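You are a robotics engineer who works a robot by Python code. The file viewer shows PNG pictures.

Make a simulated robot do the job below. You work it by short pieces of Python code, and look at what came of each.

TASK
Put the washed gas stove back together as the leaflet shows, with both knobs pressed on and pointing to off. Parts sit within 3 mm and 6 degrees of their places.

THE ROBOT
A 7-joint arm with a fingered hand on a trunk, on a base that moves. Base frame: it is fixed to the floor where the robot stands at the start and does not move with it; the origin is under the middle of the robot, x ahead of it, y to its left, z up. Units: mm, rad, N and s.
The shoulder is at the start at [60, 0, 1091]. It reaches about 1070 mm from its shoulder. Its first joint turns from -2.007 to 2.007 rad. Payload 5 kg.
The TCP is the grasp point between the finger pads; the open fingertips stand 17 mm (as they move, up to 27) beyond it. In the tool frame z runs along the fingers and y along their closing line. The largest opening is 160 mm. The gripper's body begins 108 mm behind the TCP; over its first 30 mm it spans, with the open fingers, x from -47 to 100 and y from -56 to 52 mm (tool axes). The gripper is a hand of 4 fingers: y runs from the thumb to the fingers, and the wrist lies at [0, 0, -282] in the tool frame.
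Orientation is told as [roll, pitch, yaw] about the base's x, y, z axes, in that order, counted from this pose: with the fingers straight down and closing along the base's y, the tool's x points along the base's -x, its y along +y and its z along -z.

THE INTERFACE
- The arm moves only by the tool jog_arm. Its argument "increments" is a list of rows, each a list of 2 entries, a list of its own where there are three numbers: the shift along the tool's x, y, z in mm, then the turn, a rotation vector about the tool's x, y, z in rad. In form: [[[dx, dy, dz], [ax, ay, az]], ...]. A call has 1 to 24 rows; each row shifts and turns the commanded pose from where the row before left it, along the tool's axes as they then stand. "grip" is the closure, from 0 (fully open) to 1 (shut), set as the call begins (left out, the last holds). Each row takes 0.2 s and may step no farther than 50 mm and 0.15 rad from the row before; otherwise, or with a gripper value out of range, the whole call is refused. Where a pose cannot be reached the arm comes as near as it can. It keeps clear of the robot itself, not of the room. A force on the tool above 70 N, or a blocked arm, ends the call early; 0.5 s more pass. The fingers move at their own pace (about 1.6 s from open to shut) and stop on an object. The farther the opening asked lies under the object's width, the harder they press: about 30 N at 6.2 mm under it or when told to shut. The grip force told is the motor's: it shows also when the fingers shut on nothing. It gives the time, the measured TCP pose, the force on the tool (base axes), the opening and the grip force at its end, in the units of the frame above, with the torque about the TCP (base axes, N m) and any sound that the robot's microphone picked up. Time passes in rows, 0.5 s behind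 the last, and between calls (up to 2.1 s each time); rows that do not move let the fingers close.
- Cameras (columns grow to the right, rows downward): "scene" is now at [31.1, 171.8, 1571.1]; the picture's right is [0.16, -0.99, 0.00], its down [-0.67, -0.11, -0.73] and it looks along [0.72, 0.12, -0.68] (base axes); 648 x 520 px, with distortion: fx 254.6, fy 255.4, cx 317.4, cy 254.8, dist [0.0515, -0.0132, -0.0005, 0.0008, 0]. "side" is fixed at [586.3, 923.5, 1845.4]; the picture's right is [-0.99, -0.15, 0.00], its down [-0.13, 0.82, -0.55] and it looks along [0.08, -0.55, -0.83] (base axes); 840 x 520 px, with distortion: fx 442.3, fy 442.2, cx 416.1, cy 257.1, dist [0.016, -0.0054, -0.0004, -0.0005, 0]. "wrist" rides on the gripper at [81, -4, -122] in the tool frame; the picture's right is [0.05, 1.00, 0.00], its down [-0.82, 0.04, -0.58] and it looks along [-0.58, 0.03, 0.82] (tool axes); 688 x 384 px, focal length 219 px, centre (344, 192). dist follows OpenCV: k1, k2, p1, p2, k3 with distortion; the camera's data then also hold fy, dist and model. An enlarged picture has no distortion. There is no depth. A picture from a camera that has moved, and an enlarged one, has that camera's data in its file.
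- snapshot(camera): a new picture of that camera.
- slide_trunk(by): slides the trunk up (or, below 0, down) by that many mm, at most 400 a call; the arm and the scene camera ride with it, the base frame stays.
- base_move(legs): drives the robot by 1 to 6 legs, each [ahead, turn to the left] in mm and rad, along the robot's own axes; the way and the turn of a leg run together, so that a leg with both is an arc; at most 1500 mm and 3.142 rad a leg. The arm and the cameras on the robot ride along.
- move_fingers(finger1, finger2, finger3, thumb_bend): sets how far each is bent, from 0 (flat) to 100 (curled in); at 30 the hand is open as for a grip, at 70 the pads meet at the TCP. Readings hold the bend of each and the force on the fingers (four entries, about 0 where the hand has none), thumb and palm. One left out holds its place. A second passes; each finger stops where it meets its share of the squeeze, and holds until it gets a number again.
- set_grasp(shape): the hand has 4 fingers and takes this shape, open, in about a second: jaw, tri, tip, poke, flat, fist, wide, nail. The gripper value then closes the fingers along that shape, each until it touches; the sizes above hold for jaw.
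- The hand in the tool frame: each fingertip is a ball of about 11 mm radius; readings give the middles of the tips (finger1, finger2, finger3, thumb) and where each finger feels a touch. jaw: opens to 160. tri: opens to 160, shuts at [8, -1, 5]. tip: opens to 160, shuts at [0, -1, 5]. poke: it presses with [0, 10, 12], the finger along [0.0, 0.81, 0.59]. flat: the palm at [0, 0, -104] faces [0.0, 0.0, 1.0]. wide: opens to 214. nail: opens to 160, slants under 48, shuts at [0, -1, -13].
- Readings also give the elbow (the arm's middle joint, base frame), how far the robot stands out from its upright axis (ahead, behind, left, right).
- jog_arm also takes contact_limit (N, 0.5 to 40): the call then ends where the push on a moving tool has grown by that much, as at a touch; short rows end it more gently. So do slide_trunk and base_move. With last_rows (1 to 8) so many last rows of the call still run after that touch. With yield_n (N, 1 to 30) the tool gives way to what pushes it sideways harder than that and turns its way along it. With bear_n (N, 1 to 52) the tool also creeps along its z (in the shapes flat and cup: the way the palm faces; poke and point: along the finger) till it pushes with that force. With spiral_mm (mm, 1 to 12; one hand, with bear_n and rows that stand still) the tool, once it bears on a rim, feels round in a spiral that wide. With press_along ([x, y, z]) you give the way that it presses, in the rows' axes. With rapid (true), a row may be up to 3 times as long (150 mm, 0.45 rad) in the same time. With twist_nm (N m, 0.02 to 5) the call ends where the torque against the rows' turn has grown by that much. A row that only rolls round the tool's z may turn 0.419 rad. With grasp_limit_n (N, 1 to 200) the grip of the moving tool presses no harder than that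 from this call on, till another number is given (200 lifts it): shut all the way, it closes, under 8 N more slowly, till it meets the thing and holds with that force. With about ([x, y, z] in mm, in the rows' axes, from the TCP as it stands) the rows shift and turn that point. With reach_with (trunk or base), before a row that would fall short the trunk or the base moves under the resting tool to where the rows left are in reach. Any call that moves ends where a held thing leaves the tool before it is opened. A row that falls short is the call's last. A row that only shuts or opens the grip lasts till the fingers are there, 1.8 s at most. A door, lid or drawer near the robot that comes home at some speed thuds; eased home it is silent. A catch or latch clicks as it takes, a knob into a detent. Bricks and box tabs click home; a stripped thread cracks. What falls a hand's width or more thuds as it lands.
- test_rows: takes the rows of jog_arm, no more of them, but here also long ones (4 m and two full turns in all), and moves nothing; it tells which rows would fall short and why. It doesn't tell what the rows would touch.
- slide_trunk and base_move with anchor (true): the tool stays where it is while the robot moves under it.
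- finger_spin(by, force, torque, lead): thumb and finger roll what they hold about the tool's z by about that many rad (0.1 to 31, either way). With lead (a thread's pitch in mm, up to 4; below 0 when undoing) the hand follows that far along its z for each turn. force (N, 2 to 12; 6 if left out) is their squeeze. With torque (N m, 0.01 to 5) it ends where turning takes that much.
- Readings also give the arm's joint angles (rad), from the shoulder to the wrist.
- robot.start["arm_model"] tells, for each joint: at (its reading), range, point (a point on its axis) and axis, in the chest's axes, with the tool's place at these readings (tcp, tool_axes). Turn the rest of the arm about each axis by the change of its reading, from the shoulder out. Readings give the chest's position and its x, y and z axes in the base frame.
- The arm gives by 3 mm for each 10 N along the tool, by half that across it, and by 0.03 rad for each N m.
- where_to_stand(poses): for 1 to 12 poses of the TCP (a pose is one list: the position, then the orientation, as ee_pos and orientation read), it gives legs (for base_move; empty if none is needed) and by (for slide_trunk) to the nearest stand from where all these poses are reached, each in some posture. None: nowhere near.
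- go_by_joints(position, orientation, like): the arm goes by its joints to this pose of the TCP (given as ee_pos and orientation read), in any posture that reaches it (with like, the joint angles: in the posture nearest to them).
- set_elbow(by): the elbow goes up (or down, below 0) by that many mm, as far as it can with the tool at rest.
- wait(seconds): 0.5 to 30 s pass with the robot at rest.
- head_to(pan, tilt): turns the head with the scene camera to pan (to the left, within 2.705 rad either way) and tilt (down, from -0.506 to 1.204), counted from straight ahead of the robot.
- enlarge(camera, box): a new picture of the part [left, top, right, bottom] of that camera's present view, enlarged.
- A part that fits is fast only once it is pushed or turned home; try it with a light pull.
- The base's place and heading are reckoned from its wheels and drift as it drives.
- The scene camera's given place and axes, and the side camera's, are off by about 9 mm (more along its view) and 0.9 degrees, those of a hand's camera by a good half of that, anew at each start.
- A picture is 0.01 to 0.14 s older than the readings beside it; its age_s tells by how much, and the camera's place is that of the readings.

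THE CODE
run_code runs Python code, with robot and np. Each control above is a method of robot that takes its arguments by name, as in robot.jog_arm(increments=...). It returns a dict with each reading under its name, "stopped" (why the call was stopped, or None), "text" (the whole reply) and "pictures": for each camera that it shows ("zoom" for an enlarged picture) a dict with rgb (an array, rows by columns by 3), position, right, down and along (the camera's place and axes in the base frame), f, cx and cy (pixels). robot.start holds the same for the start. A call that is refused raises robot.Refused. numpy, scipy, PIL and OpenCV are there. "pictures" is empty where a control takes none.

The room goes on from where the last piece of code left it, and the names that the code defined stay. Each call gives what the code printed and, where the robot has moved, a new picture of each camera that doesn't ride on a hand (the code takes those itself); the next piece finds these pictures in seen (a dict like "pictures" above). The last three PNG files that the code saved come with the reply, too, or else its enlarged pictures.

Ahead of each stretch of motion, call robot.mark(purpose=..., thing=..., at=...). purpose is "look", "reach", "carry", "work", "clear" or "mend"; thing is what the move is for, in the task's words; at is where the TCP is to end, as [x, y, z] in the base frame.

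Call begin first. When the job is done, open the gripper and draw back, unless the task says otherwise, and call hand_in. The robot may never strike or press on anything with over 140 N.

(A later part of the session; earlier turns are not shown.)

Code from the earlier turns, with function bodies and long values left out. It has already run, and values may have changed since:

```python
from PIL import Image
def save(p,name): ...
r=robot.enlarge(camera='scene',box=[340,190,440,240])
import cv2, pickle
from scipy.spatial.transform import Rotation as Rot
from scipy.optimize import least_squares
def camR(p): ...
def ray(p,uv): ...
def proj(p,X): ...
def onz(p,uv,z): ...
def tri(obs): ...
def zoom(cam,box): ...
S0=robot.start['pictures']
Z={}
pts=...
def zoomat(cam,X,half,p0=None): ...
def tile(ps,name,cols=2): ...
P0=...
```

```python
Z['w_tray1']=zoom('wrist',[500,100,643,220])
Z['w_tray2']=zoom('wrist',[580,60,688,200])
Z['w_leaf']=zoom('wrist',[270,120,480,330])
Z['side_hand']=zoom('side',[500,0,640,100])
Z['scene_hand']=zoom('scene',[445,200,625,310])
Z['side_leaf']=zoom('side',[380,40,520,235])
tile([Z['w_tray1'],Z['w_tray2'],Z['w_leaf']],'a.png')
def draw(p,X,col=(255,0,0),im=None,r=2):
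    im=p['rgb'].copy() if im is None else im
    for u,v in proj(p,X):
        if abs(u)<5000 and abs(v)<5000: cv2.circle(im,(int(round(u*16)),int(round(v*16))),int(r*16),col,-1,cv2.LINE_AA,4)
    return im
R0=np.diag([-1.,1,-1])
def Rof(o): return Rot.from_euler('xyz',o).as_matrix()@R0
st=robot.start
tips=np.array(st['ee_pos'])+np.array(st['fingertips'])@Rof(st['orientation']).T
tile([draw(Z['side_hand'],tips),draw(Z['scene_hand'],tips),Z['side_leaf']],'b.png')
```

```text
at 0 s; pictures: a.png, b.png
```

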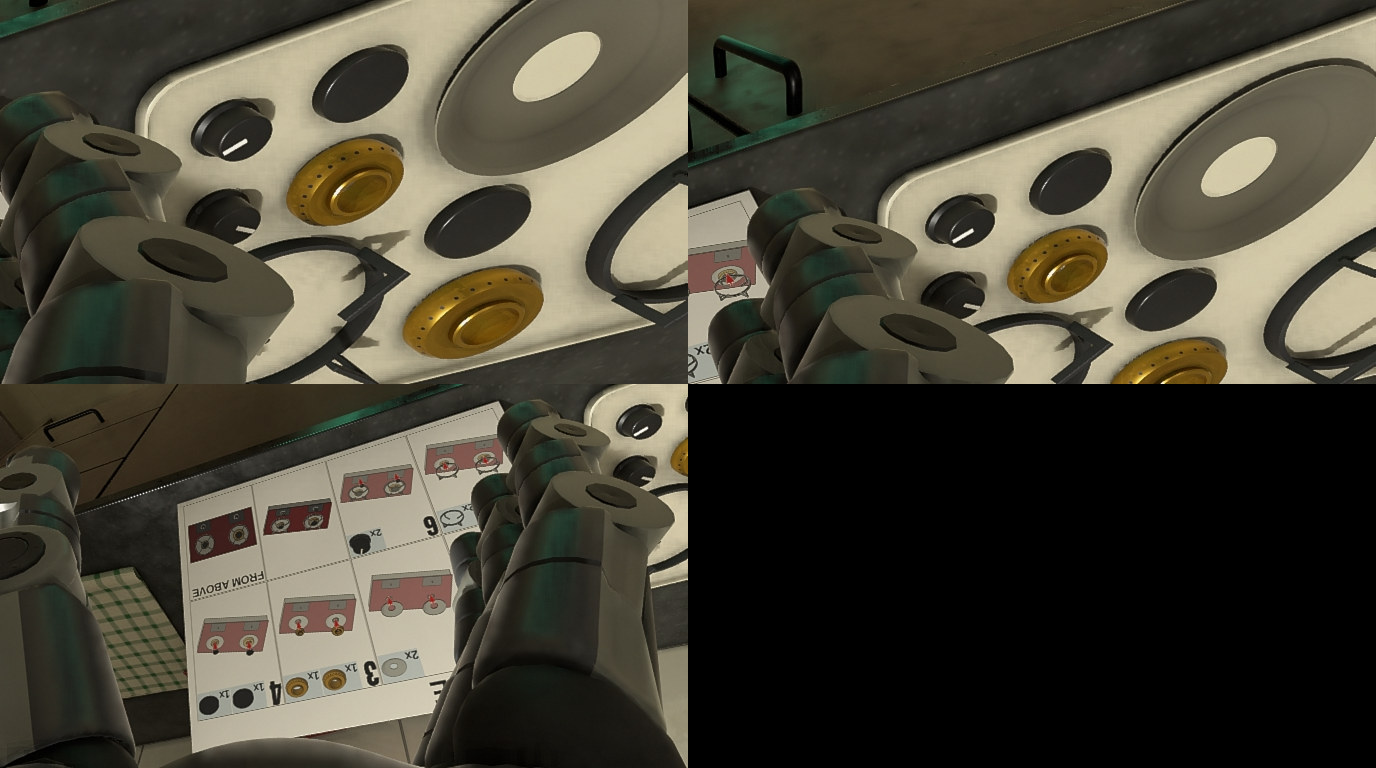

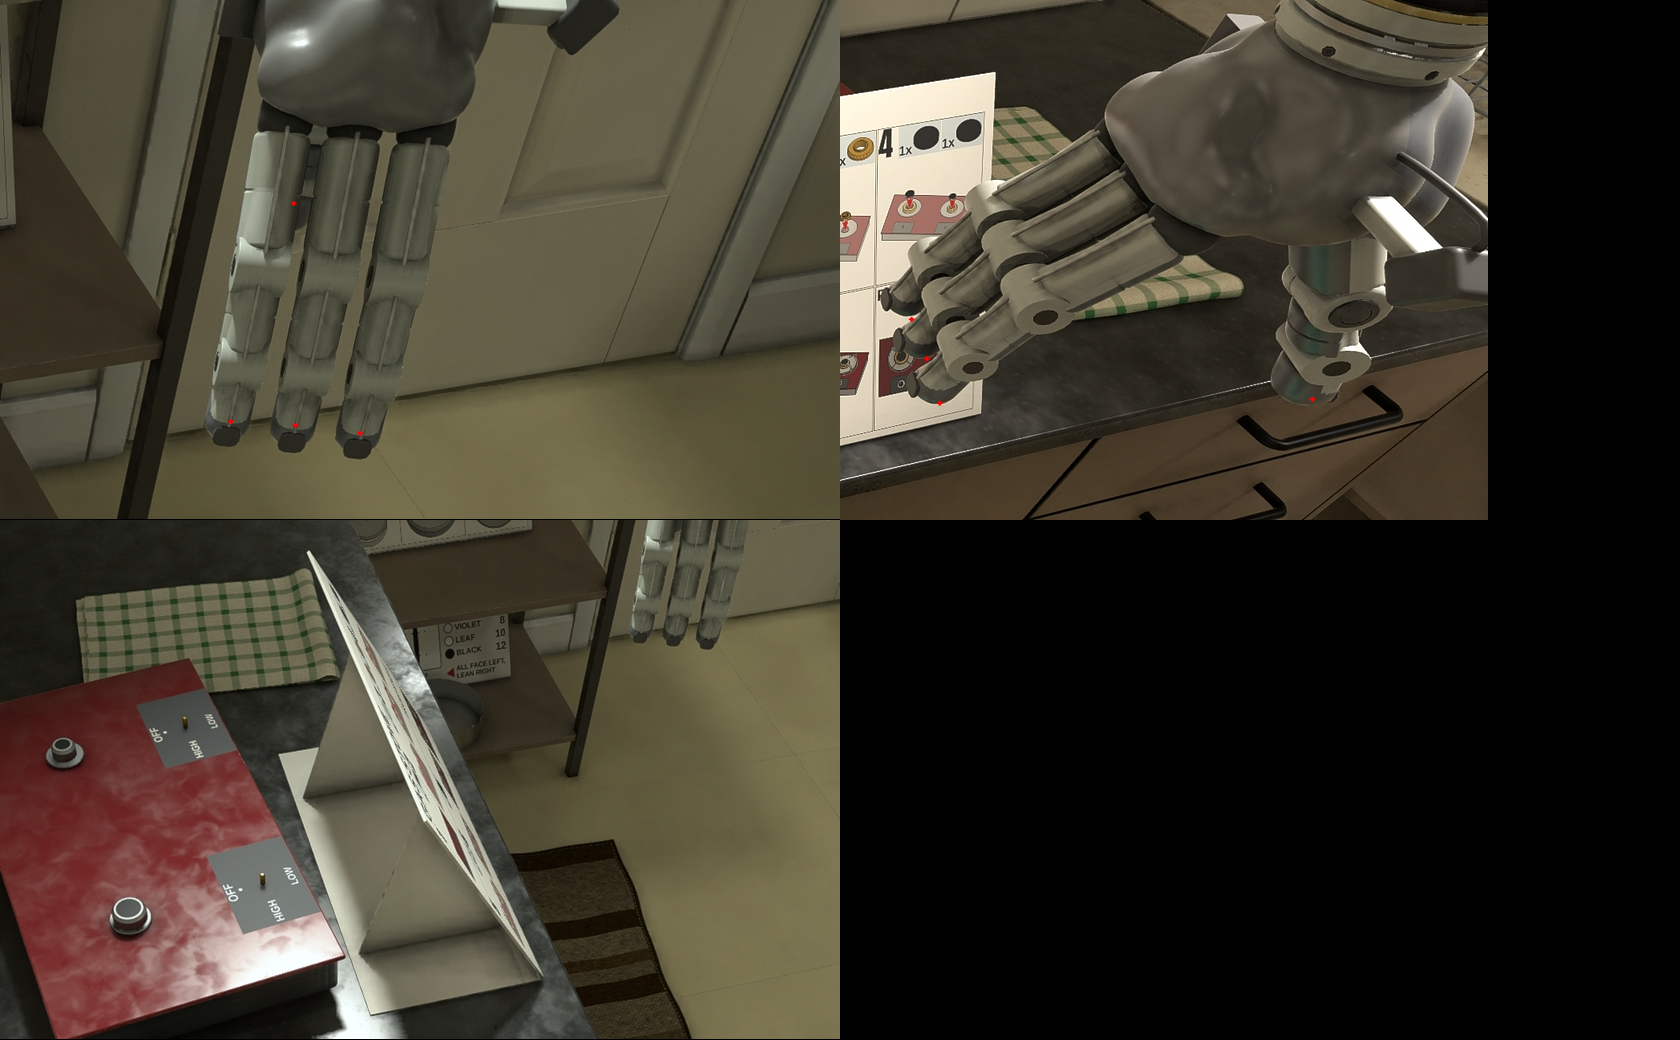

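```python
# general bundle adjustment: camera offsets in the camera's own axes
for k,p in Z.items():
    p['cam']='side' if k.startswith('side') else 'scene' if k.startswith('scene') else 'wrist'
    p['ep']=0
for k in S0: S0[k]['cam']=k; S0[k]['ep']=0
CAL={c:np.zeros(6) for c in('side','scene','wrist')}
def fix(p,cal=None):
    c=(cal or CAL)[p['cam']]
    R=camR(p); q=dict(p)
    q['position']=np.array(p['position'])+c[:3]@R
    R2=Rot.from_rotvec(c[3:]).as_matrix()@R
    q['right'],q['down'],q['along']=R2
    return q
OB={
'gA1':[('side_grA',(308,132)),('scene_grA',(411,159))],
'gA2':[('side_grA',(428,96)),('scene_grA',(408,224))],
'gA3':[('side_grA',(476,219)),('scene_grA',(309,246))],
'gA4':[('side_grA',(352,260)),('scene_grA',(316,179))],
'gB1':[('side_grB',(426,214)),('scene_grB',(337,220))],
'gB2':[('side_grB',(530,188)),('scene_grB',(357,280))],
'gB3':[('side_grB',(565,277)),('scene_grB',(270,299))],
'gB4':[('side_grB',(458,306)),('scene_grB',(253,240))],
'panA':[('side_panA',(420.5,265.5)),('scene_panA',(324.5,262.5))],
'panB':[('side_panB',(421.5,263.5)),('scene_panB',(328.5,266.5)),('w_tray1',(557,66.5))],
'k1in':[('side_knob1',(434,250)),('scene_knob1',(327,243)),('w_tray1',(236,229))],
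'k2in':[('side_knob1',(590,207)),('scene_knob1',(362,346)),('w_tray1',(246,141))],
'k2out':[('side_knob1',(570,186)),('scene_knob1',(384,334)),('w_tray1',(224,154))],
'burnL':[('side_burnL',(424,254)),('scene_burnL',(318,241))],
'burnS':[('side_knob1',(495,401)),('scene_knob1',(191,274))],
'seatL':[('side_stove',(392,323)),('scene_stove',(131,276))],
'seatR':[('side_stove',(317,135)),('scene_stove',(487,191))],
'cBR':[('side_stove',(187,103)),('scene_stove',(531,107))],
'cFL':[('side_stove',(639,378)),('scene_leaf',(43,258))],
'lTL':[('side_leaf',(427,301)),('scene_leaf',(59,124))],
'lTR':[('side_leaf',(309,31)),('scene_leaf',(568,44)),('w_leaf',(192,373))],
'lBL':[('side_leaf',(543,457)),('scene_leaf',(90,505)),('w_leaf',(499,17))],
'lBR':[('scene_leaf',(553,401)),('w_leaf',(177,121))],
'lfoot':[('side_leaf',(370,494)),('scene_leaf',(11,326))],
}
OB['lTR']=OB['lTR'][:2]
names=list(OB)
X0=np.array([tri([(Z[a],b) for a,b in OB[n]])[0] for n in names])
cams=['side','scene','wrist']
sig={'side':[6,6,10]+[0.011]*3,'scene':[6,6,10]+[0.011]*3,'wrist':[3.5,3.5,5]+[0.006]*3}
def res(x):
    cal={c:x[6*i:6*i+6] for i,c in enumerate(cams)}
    X=dict(zip(names,x[18:].reshape(-1,3)))
    r=[]
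    for n in names:
        for a,b in OB[n]: r+=list((proj(fix(Z[a],cal),X[n])[0]-b)/1.5)
    for c in cams: r+=list(cal[c]/sig[c])
    g=[X[n][2] for n in names if n[0]=='g']; r+=list((g-np.mean(g))/0.5)
    for a,b in[('panA','panB'),('seatL','seatR'),('cBR','cFL'),('lTL','lTR'),('lBL','lBR'),('k1in','k2in'),('lBL','lfoot')]: r.append((X[a][2]-X[b][2])/0.7)
    return np.array(r)
s=least_squares(res,np.r_[np.zeros(18),X0.ravel()],loss='soft_l1',x_scale=np.r_[np.tile([1,1,1,.001,.001,.001],3),np.ones(X0.size)])
for i,c in enumerate(cams): CAL[c]=s.x[6*i:6*i+6]; print(c,CAL[c][:3],np.degrees(CAL[c][3:]).round(2).tolist())
X=dict(zip(names,s.x[18:].reshape(-1,3)))
for n in names: print(n,X[n],[ (proj(fix(Z[a]),X[n])[0]-b).round(1).tolist() for a,b in OB[n]])
tile([draw(fix(Z['side_hand']),tips),draw(fix(Z['scene_hand']),tips)],'b.png')
```

```text
side [-2.9 -0.3 -2.3] [0.23, 0.05, -0.1]
scene [3.1 5.  6.5] [0.87, -0.14, -0.19]
wrist [ 0.8  0.2 -3. ] [0.06, -0.23, 0.07]
gA1 [573.9 653.3 902.5] [[0.0, -0.1], [-0.1, -0.1]]
gA2 [527.  631.4 902.6] [[-0.3, 0.1], [0.0, 0.6]]
gA3 [503.7 677.4 902.6] [[-0.2, 0.2], [0.3, 0.5]]
gA4 [550.8 700.2 902.4] [[-0.0, -0.5], [-0.9, -0.3]]
gB1 [693.9 374.  902.6] [[-0.5, 0.1], [0.1, 1.2]]
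gB2 [646.7 351.4 902.4] [[-0.2, -1.0], [-1.1, 0.2]]
gB3 [623.7 397.7 902.5] [[-0.1, -0.3], [-0.3, 0.0]]
gB4 [670.7 420.8 902.4] [[0.5, 0.3], [0.3, -1.0]]
panA [376.5 607.8 858.4] [[0.1, -0.0], [-0.0, -0.2]]
panB [447.2 456.2 858.4] [[0.4, 0.4], [0.3, -0.3], [-0.2, -0.0]]
k1in [564.8 295.3 879.9] [[-0.3, -0.4], [0.1, 0.2], [0.7, -0.0]]
k2in [499.9 263.5 880.1] [[-0.3, 0.4], [0.5, 0.4], [0.2, 0.1]]
k2out [509.2 253.6 880.3] [[-0.2, -0.2], [-0.2, 0.0], [0.0, -0.3]]
burnL [639.5 544.2 880.7] [[0.2, 0.3], [0.5, -0.4]]
burnS [532.5 365.2 878.9] [[0.1, 0.2], [0.2, -0.2]]
seatL [919.4 135.5 943.1] [[0.4, 0.0], [-0.0, -0.5]]
seatR [1055.   -97.1  943.2] [[-0.3, 0.5], [0.3, 0.2]]
cBR [1214.8 -151.6  920.4] [[-0.4, 0.0], [0.1, 0.5]]
cFL [693.7 147.2 920.3] [[0.8, 0.7], [0.5, -1.6]]
lTL [ 623.   151.4 1119.9] [[-0.4, -0.3], [-0.2, 0.6]]
lTR [ 789.7 -234.7 1119.8] [[0.2, -0.6], [-0.3, 0.0]]
lBL [485.7  92.7 858.9] [[0.6, 0.7], [-0.2, 0.2], [-0.9, 0.7]]
lBR [ 650.9 -293.6  858.9] [[-0.0, -0.1], [-0.1, -0.2]]
lfoot [662.6 169.  858.7] [[0.7, -0.0], [-0.0, -0.8]]
at 0 s; pictures: b.png
```

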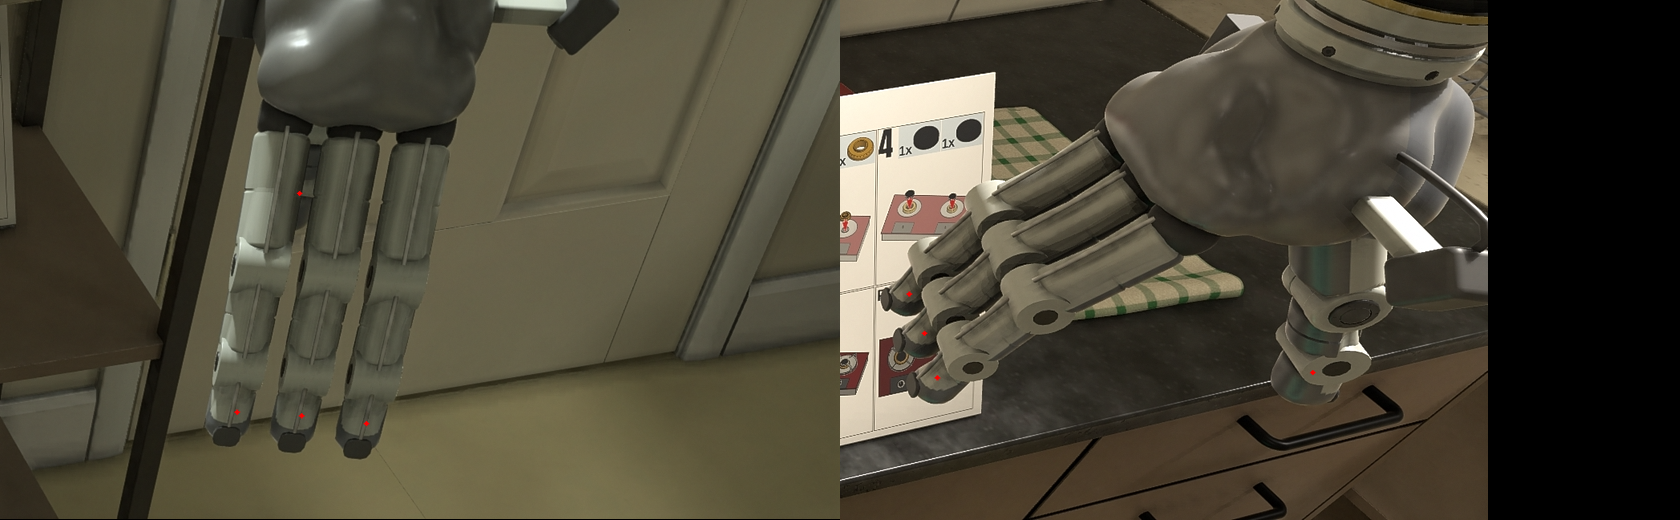

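```python
from scipy.ndimage import map_coordinates, gaussian_filter
def circ(c,r,n=120,a0=0,a1=2*np.pi):
    t=np.linspace(a0,a1,n,endpoint=False); return np.c_[c[0]+r*np.cos(t),c[1]+r*np.sin(t),np.full(n,float(c[2]))]
def fitc2(P):
    A=np.c_[2*P[:,:2],np.ones(len(P))]; s=np.linalg.lstsq(A,(P[:,:2]**2).sum(1),rcond=None)[0]
    return s[:2],np.sqrt(s[2]+s[0]**2+s[1]**2)
def edges(p,c,r,w=5,n=120,pol=0,a0=0,a1=2*np.pi,thr=4,sm=0.8):
    """edge points near the projected horizontal circle; pol=+1: brighter outward"""
    im=gaussian_filter(p['rgb'].astype(float),(sm,sm,0))
    a=proj(p,circ(c,r,n,a0,a1)); a2=proj(p,circ(c,r,n,a0+1e-3,a1+1e-3)); b=proj(p,circ(c,r+0.1,n,a0,a1))
    t=a2-a; nr=np.c_[t[:,1],-t[:,0]]; nr/=np.linalg.norm(nr,axis=1)[:,None]; nr*=np.sign((nr*(b-a)).sum(1))[:,None]
    s=np.arange(-w-1,w+1.01,0.25); out=[]
    H,W=im.shape[:2]
    for q,m in zip(a,nr):
        L=q+s[:,None]*m
        if L.min()<1 or L[:,0].max()>W-2 or L[:,1].max()>H-2: continue
        v=np.array([map_coordinates(im[...,k],[L[:,1],L[:,0]],order=1) for k in range(3)])
        g=(v[:,4:]-v[:,:-4]); g=np.sqrt((g**2).mean(0)) if pol==0 else pol*g.mean(0)
        i=int(np.argmax(g))
        if g[i]<thr or i<2 or i>len(g)-3: continue
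        ww=np.clip(g[max(0,i-4):i+5]-0.6*g[i],0,None); ss=s[2:-2][max(0,i-4):i+5]
        out.append(q+m*(ww@ss/ww.sum()))
    return np.array(out)
def fitcircle(views,c,r,w=(8,4,2.5),fixz=False,fixr=False,pol=0,**kw):
    c=np.array(c,float)
    for ww in w:
        E=[(p,edges(p,c,r,ww,pol=pol,**kw)) for p in views]
        def f(x):
            z=c[2] if fixz else x[2]; rr=r if fixr else x[3]
            return np.concatenate([np.linalg.norm(onz(p,e,z)[:,:2]-x[:2],axis=1)-rr for p,e in E if len(e)]+[[1e-4*(x[2]-c[2]),1e-4*(x[3]-r)]])
        s=least_squares(f,np.r_[c,r],loss='cauchy',f_scale=0.25)
        c=np.r_[s.x[:2],c[2] if fixz else s.x[2]]; r=r if fixr else s.x[3]
    return c,r,float(np.median(np.abs(s.fun))),E
def dcirc(p,c,r,col=(255,0,0),im=None,n=60,s=1):
    return draw(p,circ(c,r,n),col,im,s)
F=lambda k:fix(Z[k])
C={}
def go(name,vs,c,r,**kw):
    o=fitcircle([F(v) for v in vs],c,r,**kw); C[name]=(o[0],o[1],vs); print(name,o[0],round(2*o[1],1),round(o[2],2))
go('panA_hole',['side_panA','scene_panA'],X['panA'],24)
go('panB_hole',['side_panB','scene_panB'],X['panB'],24)
go('panA_rim',['side_panA','scene_panA'],X['panA']+[0,0,10],76,w=(12,6,3))
go('panB_rim',['side_panB','scene_panB'],X['panB']+[0,0,10],76,w=(12,6,3))
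gA=np.mean([X['gA%d'%i] for i in(1,2,3,4)],0); gB=np.mean([X['gB%d'%i] for i in(1,2,3,4)],0)
print(gA,gB)
ims=[]
for v in['side_panA','scene_panA','side_panB','scene_panB']:
    im=None
    for k,(c,r,vs) in C.items(): im=dcirc(F(v),c,r,im=im)
    ims.append(im)
tile(ims,'a.png')
ims=[]
for v,g in[('side_grA',gA),('scene_grA',gA),('side_grB',gB),('scene_grB',gB)]:
    im=dcirc(F(v),[g[0],g[1],866],78); im=dcirc(F(v),[g[0],g[1],866],84,(0,255,0),im);im=dcirc(F(v),[g[0],g[1],858],84,(0,0,255),im)
    ims.append(im)
tile(ims,'b.png')
print('stove',[onz(F('side_stove'),uv,920.3)[0] for uv in[(187,103),(461,37),(639,378),(311,477)]])
print('stems',[onz(F('side_stove'),uv,920.5)[0] for uv in[(546,297),(457,117)]])
print('counter',onz(fix(S0['side']),[(627,466),(412,8),(540,290)],857),onz(fix(S0['scene']),[(119,393),(400,326),(640,265)],857))
print('wall',onz(fix(S0['side']),[(316,515),(262,40)],857))
print('handles',tri([(fix(S0['scene']),(372,345)),(fix(S0['wrist']),(421,90))]),tri([(fix(S0['scene']),(346,352)),(fix(S0['wrist']),(450,75))]))
```

```text
panA_hole [376.7 607.9 858.6] 44.9 0.09
panB_hole [447.3 456.3 858.7] 44.9 0.09
panA_rim [376.9 607.7 869.2] 144.4 0.08
panB_rim [447.3 456.4 869.4] 144.1 0.12
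[538.9 665.6 902.5] [658.8 386.  902.5]
stove [array([1214.5, -151.8,  920.3]), array([ 955.5, -301.5,  920.3]), array([694.5, 146.6, 920.3]), array([953.2, 296.2, 920.3])]
stems [array([794.2,  62.7, 920.5]), array([ 931.2, -172.2,  920.5])]
counter [[ 187.9  718.6  857. ]
 [ 898.3 -967.5  857. ]
 [ 361.7  331.3  857. ]] [[ 186.7  699.7  857. ]
 [ 488.9  -14.   857. ]
 [ 895.7 -888.   857. ]]
wall [[ 790.2  898.3  857. ]
 [1444.7 -641.7  857. ]]
handles (array([449.7,  43.5, 749.6]), [22.1, 22.1]) (array([422.2, 121.8, 716.8]), [28.3, 28.3])
at 0 s; pictures: a.png, b.png
```

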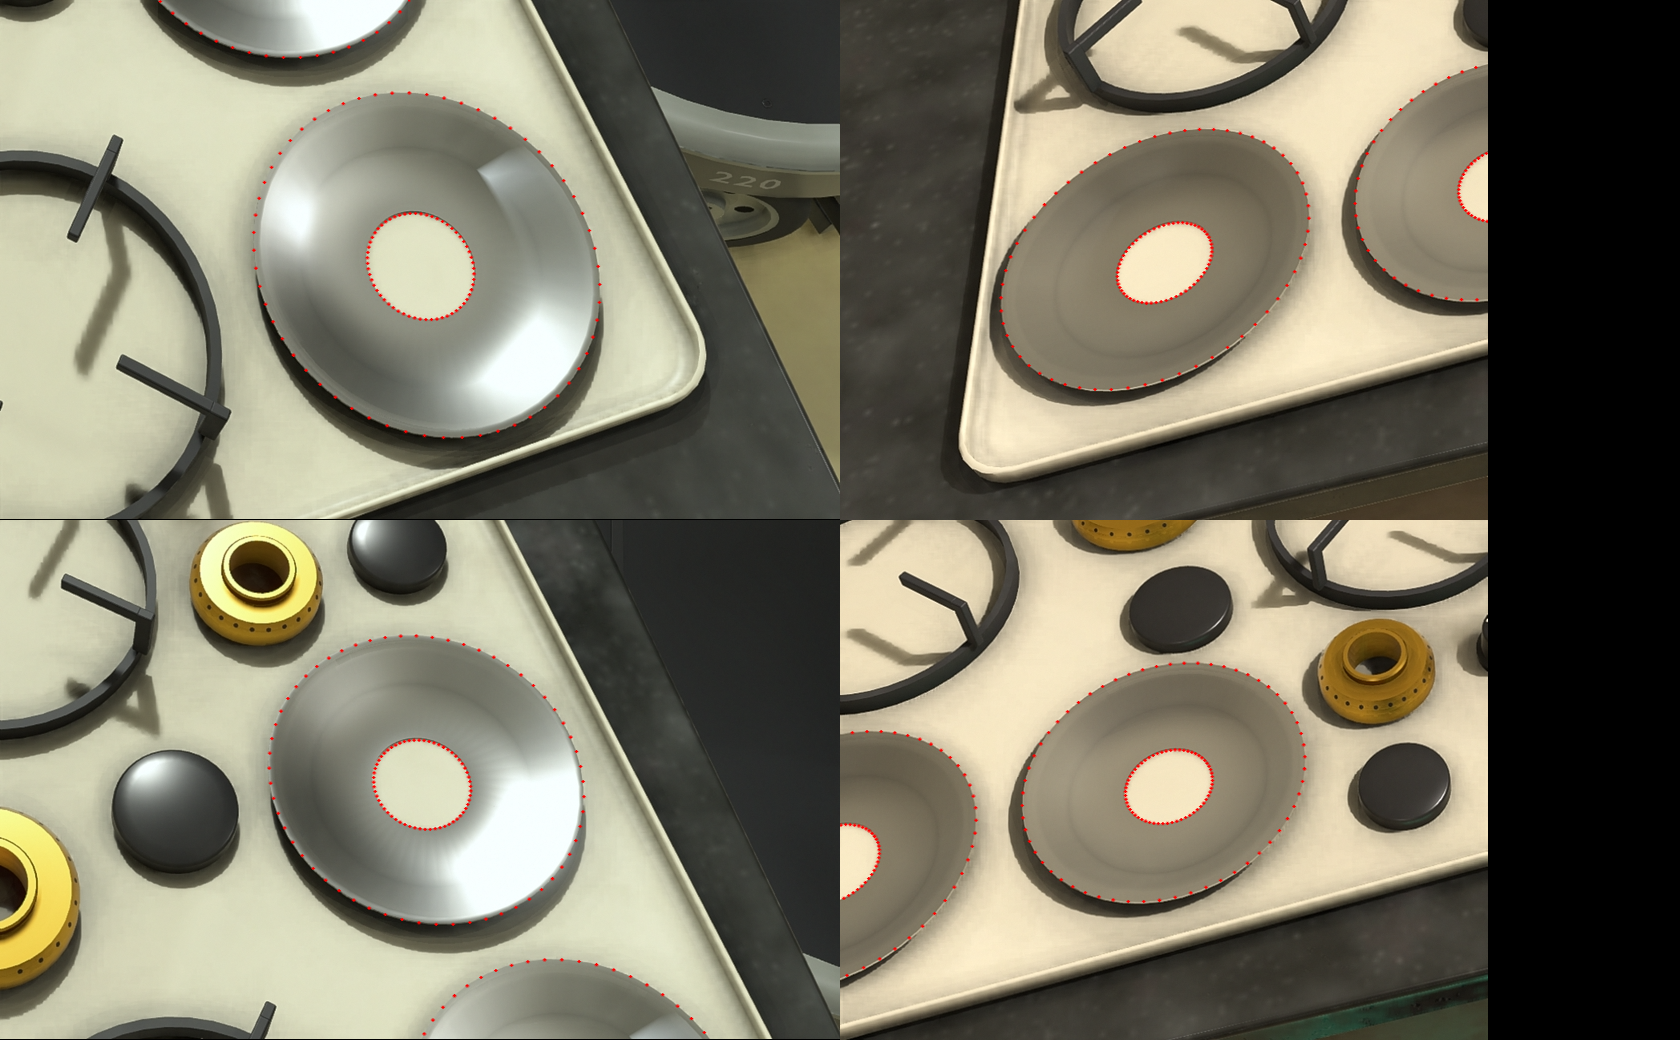

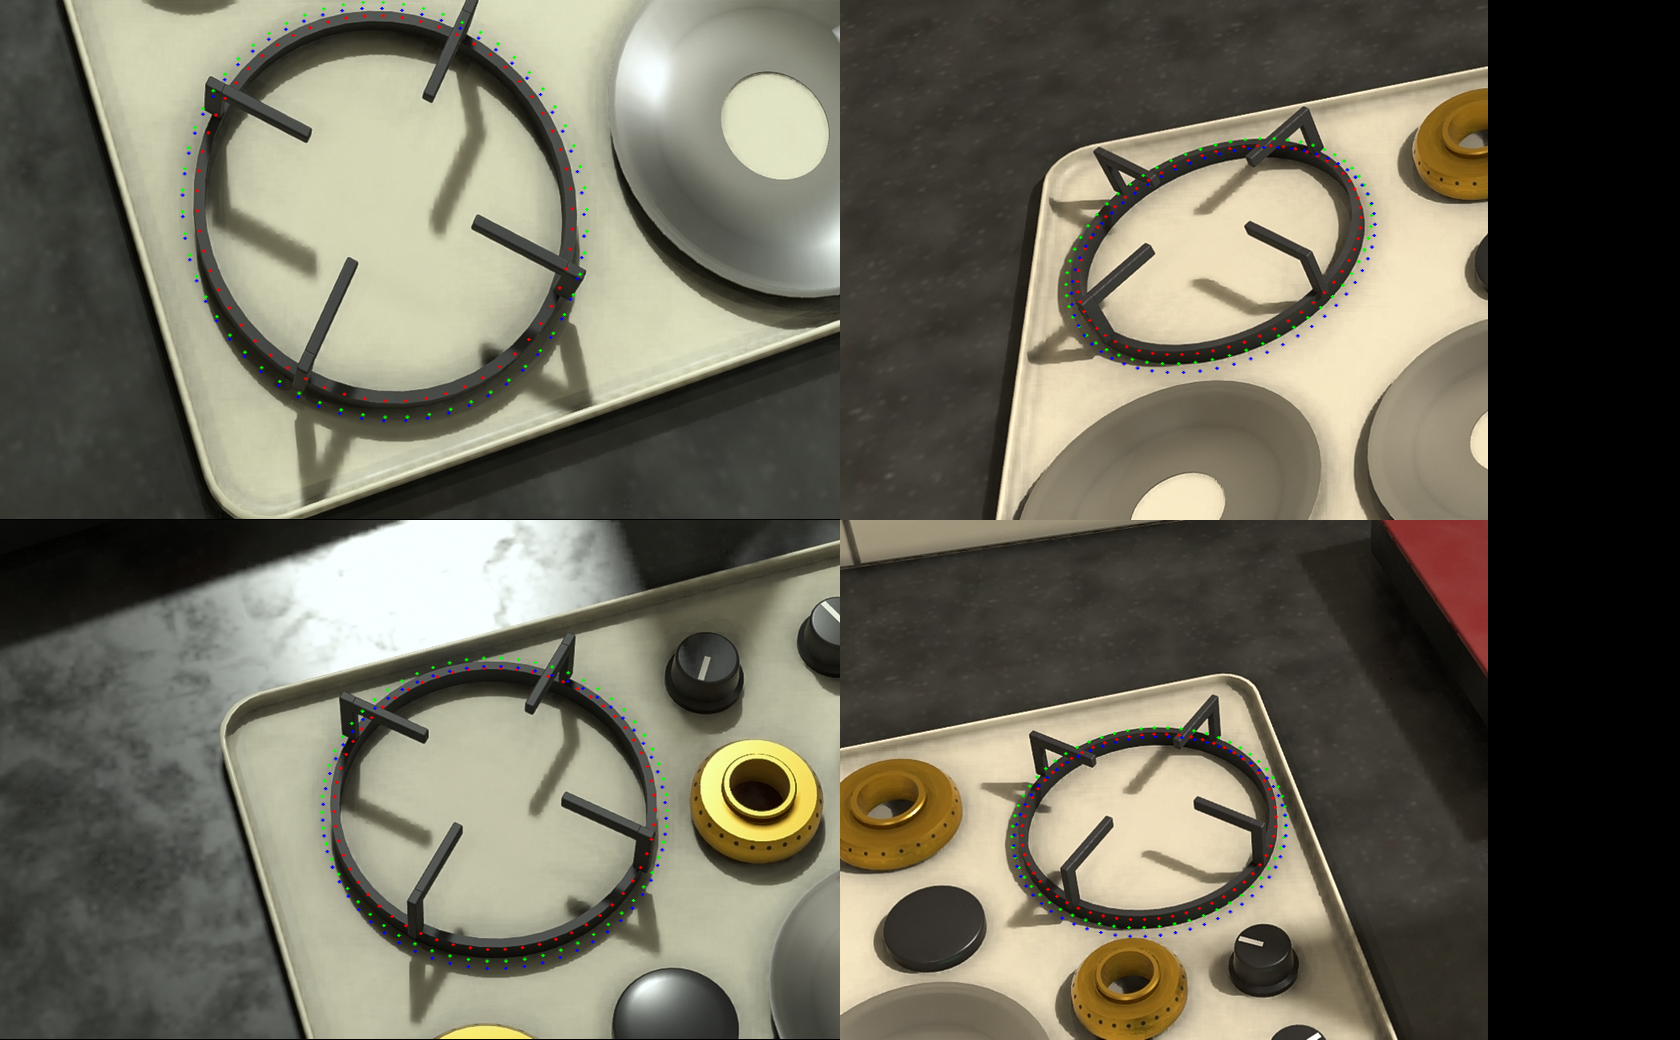

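```python
def ortho(p,z,x0,x1,y0,y1,s=2,yaw=0.0):
    """top view on the plane z; up = u (yaw), left = v"""
    u=np.arange(x1,x0,-1/s); v=np.arange(y1,y0,-1/s)
    U,V=np.meshgrid(u,v,indexing='ij'); c,sn=np.cos(yaw),np.sin(yaw)
    P=np.c_[(U*c-V*sn).ravel(),(U*sn+V*c).ravel(),np.full(U.size,z)]
    q=proj(p,P).astype(np.float32)
    return cv2.remap(p['rgb'],q[:,0].reshape(U.shape),q[:,1].reshape(U.shape),cv2.INTER_CUBIC)
def grid(im,x0,x1,y0,y1,s,step=50):
    im=im.copy()
    for u in np.arange(np.ceil(x0/step)*step,x1,step):
        r=int((x1-u)*s); im[r,::4]=(255,0,0); cv2.putText(im,'%d'%u,(2,r-2),0,0.45,(255,60,60),1)
    for v in np.arange(np.ceil(y0/step)*step+step,y1,step):
        c=int((y1-v)*s); im[::4,c]=(255,0,0); cv2.putText(im,'%d'%v,(c+2,12),0,0.45,(255,60,60),1)
    return im
YC=np.radians(22.9)
def uv(P,yaw=YC):
    P=np.atleast_2d(P); c,s=np.cos(yaw),np.sin(yaw); return np.c_[P[:,0]*c+P[:,1]*s,-P[:,0]*s+P[:,1]*c,P[:,2:]]
b=(470,890,-20,540)
tile([grid(ortho(F('side_tray'),868,*b,2,YC),*b,2)],'a.png',1)
tile([grid(ortho(F('scene_tray'),868,*b,2,YC),*b,2)],'b.png',1)
Z['side_base']=zoom('side',[500,130,790,400]); Z['side_base'].update(cam='side',ep=0)
im=dcirc(F('side_base'),[0,0,250],302); im=dcirc(F('side_base'),[0,0,250],345,(0,255,0),im); im=dcirc(F('side_base'),[0,0,0],302,(0,0,255),im)
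Z['scene_base']=zoom('scene',[200,300,500,519]); Z['scene_base'].update(cam='scene',ep=0)
im2=dcirc(F('scene_base'),[0,0,250],302); im2=dcirc(F('scene_base'),[0,0,250],345,(0,255,0),im2)
tile([im,im2],'c.png')
```

```text
at 0 s; pictures: a.png, b.png, c.png
```

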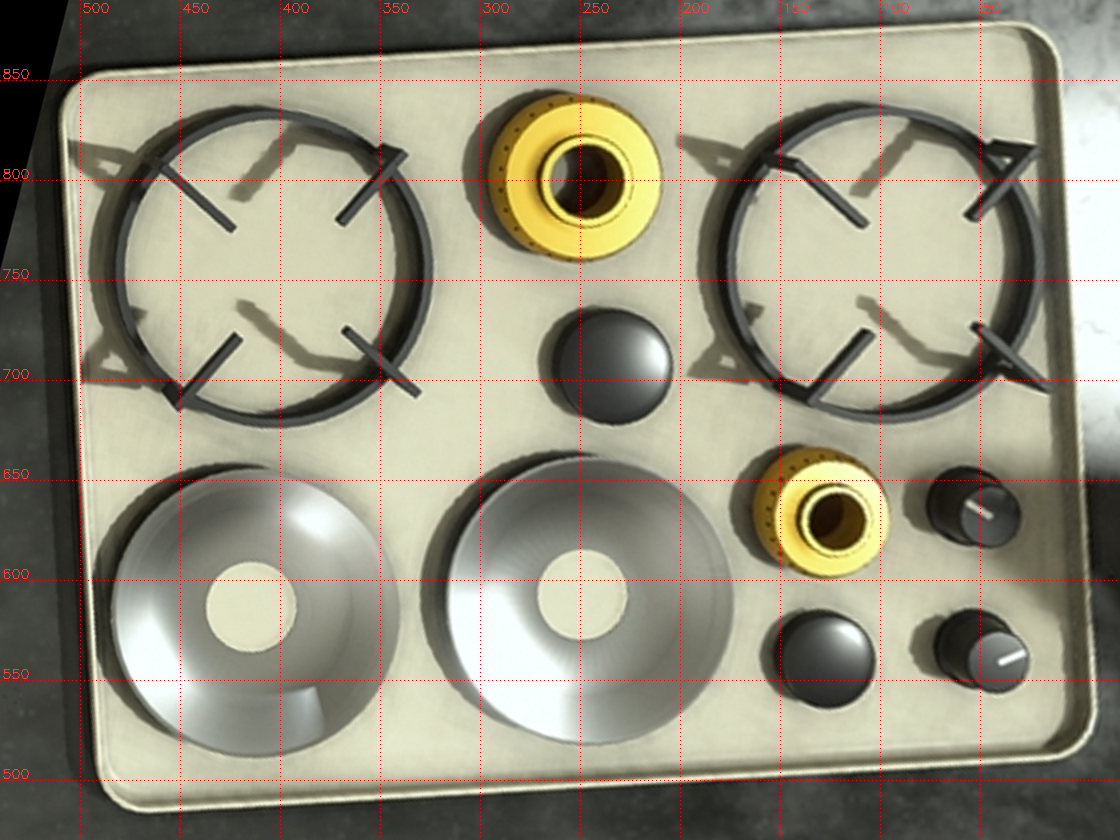

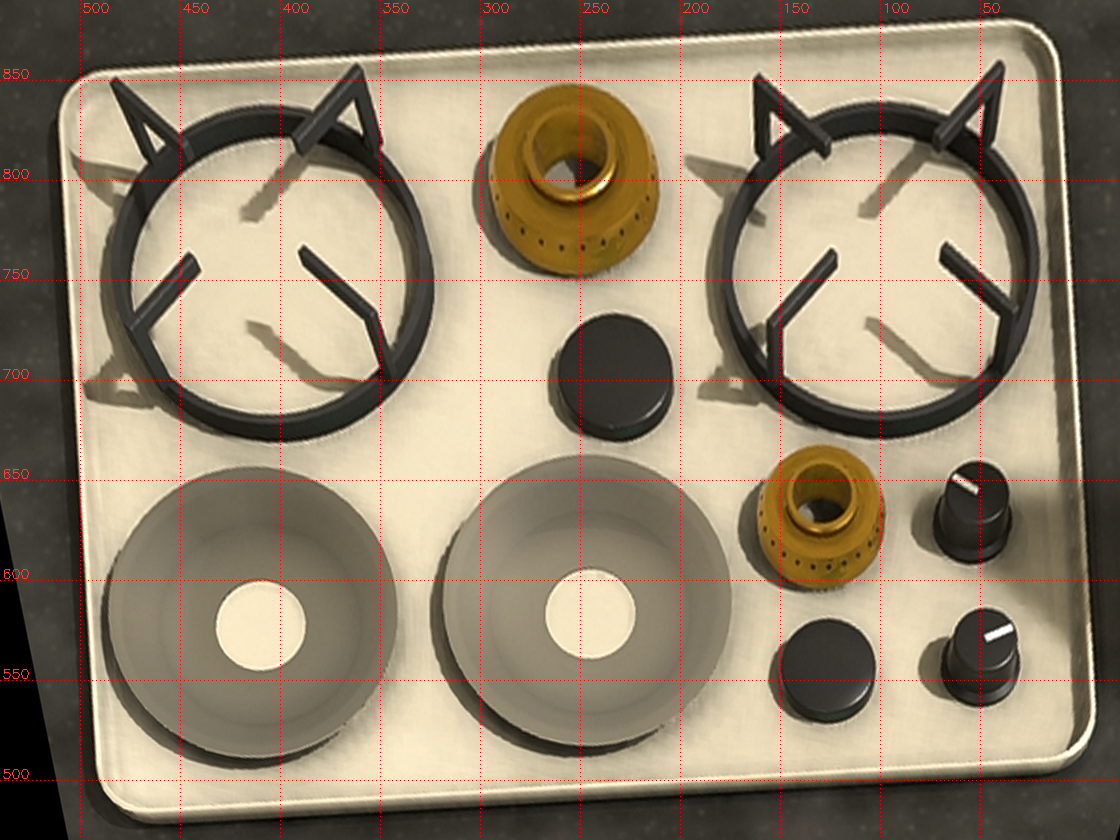

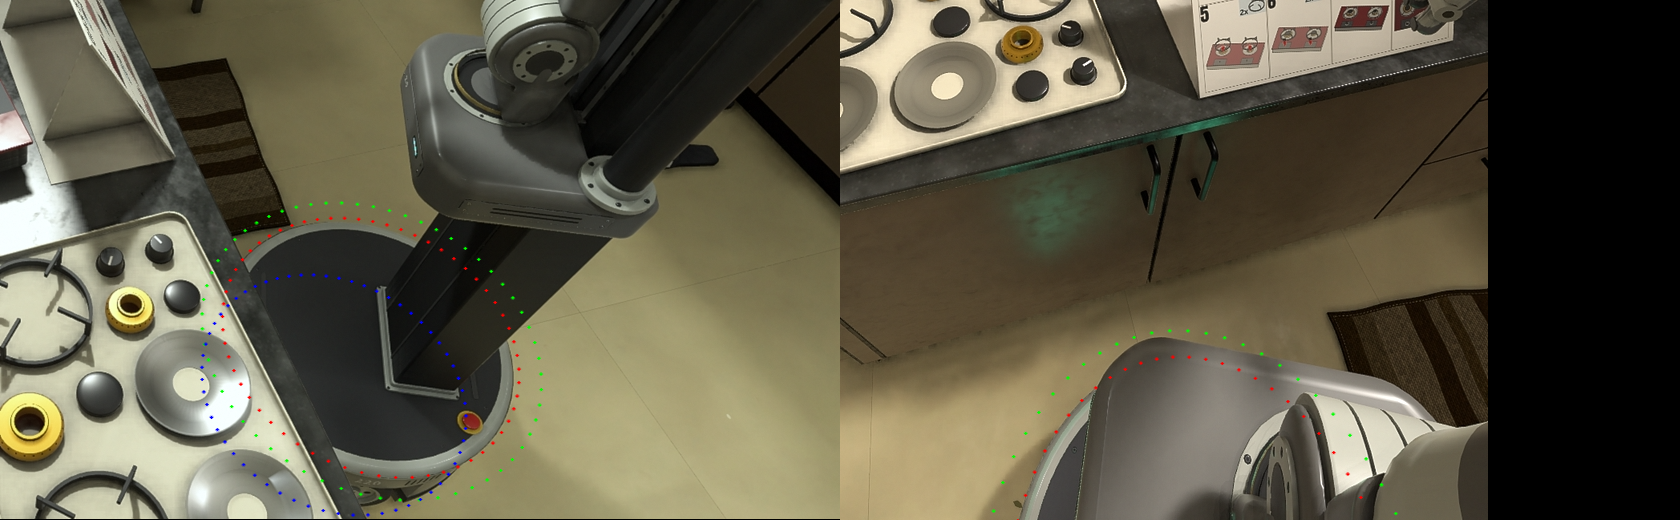

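```python
def plane(p,a,b):
    d=ray(p,[a,b]); n=np.cross(d[0],d[1]); n/=np.linalg.norm(n); return n,n@p['position']
n1,d1=plane(F('scene_base'),(337,135),(310,280))
Z['w_door']=zoom('wrist',[340,30,520,130]); Z['w_door'].update(cam='wrist',ep=0)
print('mat',uv(onz(fix(S0['scene']),[(426,423),(539,407),(572,460)],0)),uv(onz(F('side_base'),[(227,59),(290,225)],0)))
def xy(u,v,z=None,yaw=YC):
    c,s=np.cos(yaw),np.sin(yaw); return np.array([u*c-v*s,u*s+v*c]+([] if z is None else [z]))
go('burnL_top',['side_burnL','scene_burnL'],X['burnL'],22,w=(4,3,2))
go('burnL_in',['side_burnL','scene_burnL'],X['burnL'],18,w=(4,3,2))
go('burnL_out',['side_burnL','scene_burnL'],X['burnL']-[0,0,14],42.5,w=(6,3,2))
go('burnS_in',['side_knob1','scene_knob1'],X['burnS'],13.5,w=(4,3,2))
go('burnS_out',['side_knob1','scene_knob1'],X['burnS']-[0,0,14],32,w=(6,3,2))
go('capL',['side_burnL','scene_burnL'],xy(704,233,864),29.5,w=(8,4,3))
go('capS',['side_knob1','scene_knob1'],xy(558,127,864),24,w=(8,4,3))
go('knob1',['side_knob1','scene_knob1'],[564.0,293.5,880],15,w=(6,3,2))
go('knob2',['side_knob1','scene_knob1'],[499,264.5,880],15,w=(6,3,2))
ims=[]
for v in['side_burnL','scene_burnL','side_knob1','scene_knob1']:
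    im=None
    for k,(c,r,vs) in C.items(): im=dcirc(F(v),c,r,im=im,n=30)
    ims.append(im)
tile(ims,'a.png'); tile([Z['w_door']],'b.png',1)
for yaw in(0.4,):
  poses=[[377,608,875,0,0,yaw],[539,666,875,0,0,yaw],[640,544,875,0,0,yaw],[919,135,940,0,0,yaw],[1055,-97,940,0,0,yaw],[931,-172,940,0,0,yaw]]
  print(robot.where_to_stand(poses=poses)['text'])
  print(robot.where_to_stand(poses=poses[:1]+poses[2:])['text'])
```

```text
mat [[  329.1  -490.5     0. ]
 [  264.6 -1112.4     0. ]
 [   48.1 -1073.8     0. ]] [[ -161.9 -1059.     -0. ]
 [  -94.1  -444.8    -0. ]]
burnL_top [639.5 543.5 879.9] 44.0 0.11
burnL_in [639.4 544.2 881.9] 37.3 0.14
burnL_out [639.3 543.4 862.8] 85.6 0.32
burnS_in [532.9 365.1 881.4] 29.1 0.19
burnS_out [532.7 365.1 862. ] 64.5 0.32
capL [559.6 489.9 864.5] 60.5 0.42
capS [464.8 333.5 863. ] 52.3 0.42
knob1 [564.4 294.7 879.9] 29.7 0.24
knob2 [499.1 264.  879.7] 30.9 0.21
legs: None
by: None
legs: None
by: None
at 0 s; pictures: scene, side, a.png, b.png
```

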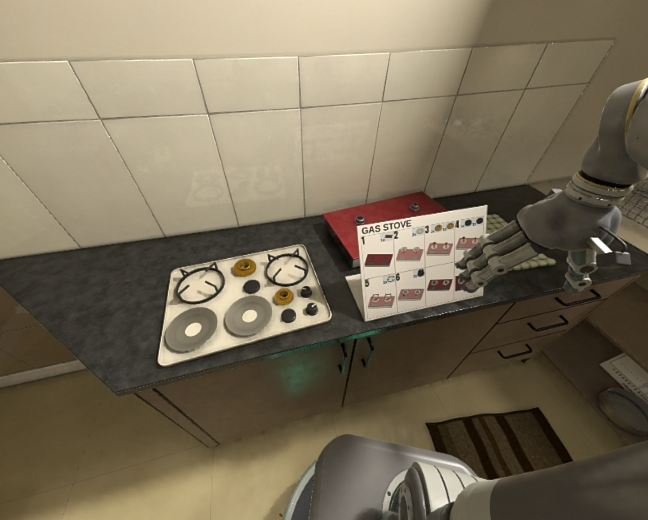

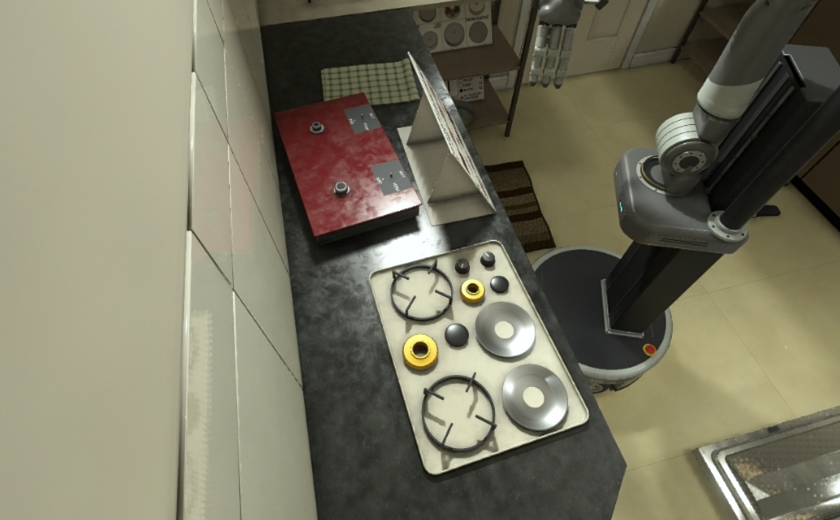

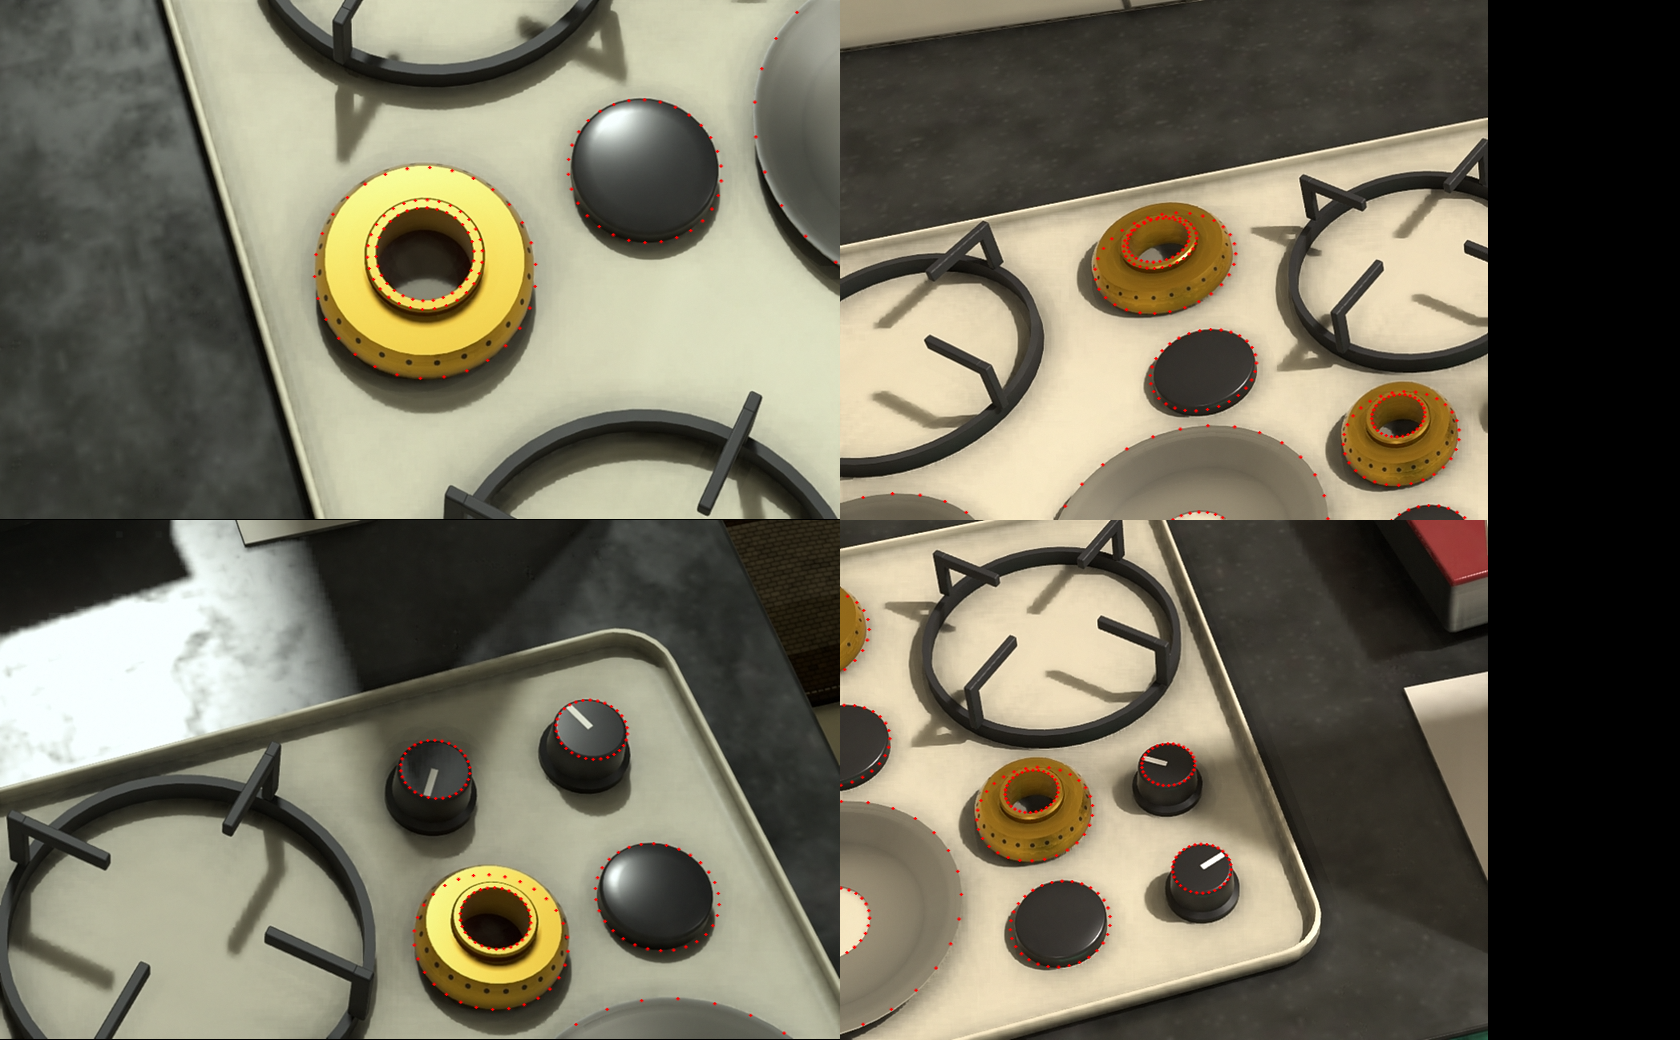

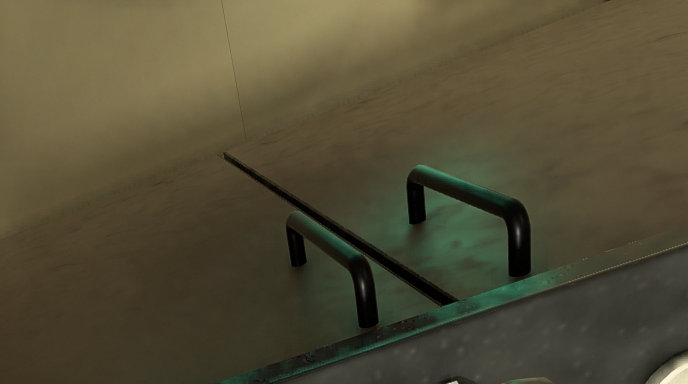

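```python
print('door bottom',[uv(tri([(F('scene_base'),(310,280)),(F('w_door'),(224,155))])[0])],tri([(F('scene_base'),(310,280)),(F('w_door'),(224,155))])[1])
print('handle foot',uv(tri([(F('scene_base'),(305,194)),(F('w_door'),(417,221))])[0]),uv(tri([(F('scene_base'),(355,181)),(F('w_door'),(298,263))])[0]))
print('handle bend',uv(tri([(F('scene_base'),(311,211)),(F('w_door'),(417,172))])[0]))
for ps in ([[1055,-97,940]],[[919,135,940]],[[377,608,875]],[[377,608,875],[919,135,940]],[[447,456,875],[1055,-97,940]],[[640,544,875],[1055,-97,940]],[[539,666,875],[919,135,940]]):
    print(ps,robot.where_to_stand(poses=[p+[0,0,0.4] for p in ps])['text'].replace('\n',' '))
Rn=Rof(st['orientation']); p0=np.array(st['ee_pos'])
for d in (700,740,760,775,790):
    t=np.array([60+d,0,1091-282+60]); 
    print(d,robot.test_rows(increments=[[(Rn.T@(t-p0)).tolist(),[0,0,0]]])['text'])
```

```text
door bottom [array([[465.6, -75.8, 117.9]])] [1.8, 1.8]
handle foot [[466.9 -31.5 615.9]] [[ 467.3 -121.4  615.6]]
handle bend [[432.5 -31.4 624.3]]
[[1055, -97, 940]] legs: None by: None
[[919, 135, 940]] legs: [[0.0, -0.588], [270.4, 0.0], [0.0, 0.588]] by: 100.0
[[377, 608, 875]] legs: [[0.0, -1.571], [-75.0, 0.0], [0.0, 1.571]] by: 0.0
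[[377, 608, 875], [919, 135, 940]] legs: [[150.0, 0.0]] by: 100.0
[[447, 456, 875], [1055, -97, 940]] legs: None by: None
[[640, 544, 875], [1055, -97, 940]] legs: None by: None
[[539, 666, 875], [919, 135, 940]] legs: [[150.0, 0.0]] by: 100.0
700 every row is in reach
fingertips at the last pose, as now bent (base frame): [[731.0, 90.0, 862.0], [761.0, 90.0, 862.0], [791.0, 90.0, 862.0], [761.0, -92.0, 865.0]]
740 every row is in reach
fingertips at the last pose, as now bent (base frame): [[771.0, 90.0, 862.0], [801.0, 90.0, 862.0], [831.0, 90.0, 862.0], [801.0, -92.0, 865.0]]
760 every row is in reach
fingertips at the last pose, as now bent (base frame): [[791.0, 90.0, 862.0], [821.0, 90.0, 862.0], [851.0, 90.0, 862.0], [821.0, -92.0, 865.0]]
775 every row is in reach
fingertips at the last pose, as now bent (base frame): [[806.0, 90.0, 862.0], [836.0, 90.0, 862.0], [866.0, 90.0, 862.0], [836.0, -92.0, 865.0]]
790 would fall short: row 1 (row 1: the arm is stretched; short by 12.0 mm and 0.0 rad; no clear posture reaches the last pose from here; it does with the base 100.0 mm ahead and 0.0 to the left; it does with the tool turned by [0.0, -0.262, 0.0] rad about the base axes; with reach_with the robot looks for a place from which the rows are in reach)
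fingertips at the last pose, as now bent (base frame): [[821.0, 90.0, 862.0], [851.0, 90.0, 862.0], [881.0, 90.0, 862.0], [851.0, -92.0, 865.0]]
at 0 s; pictures: scene, side
```

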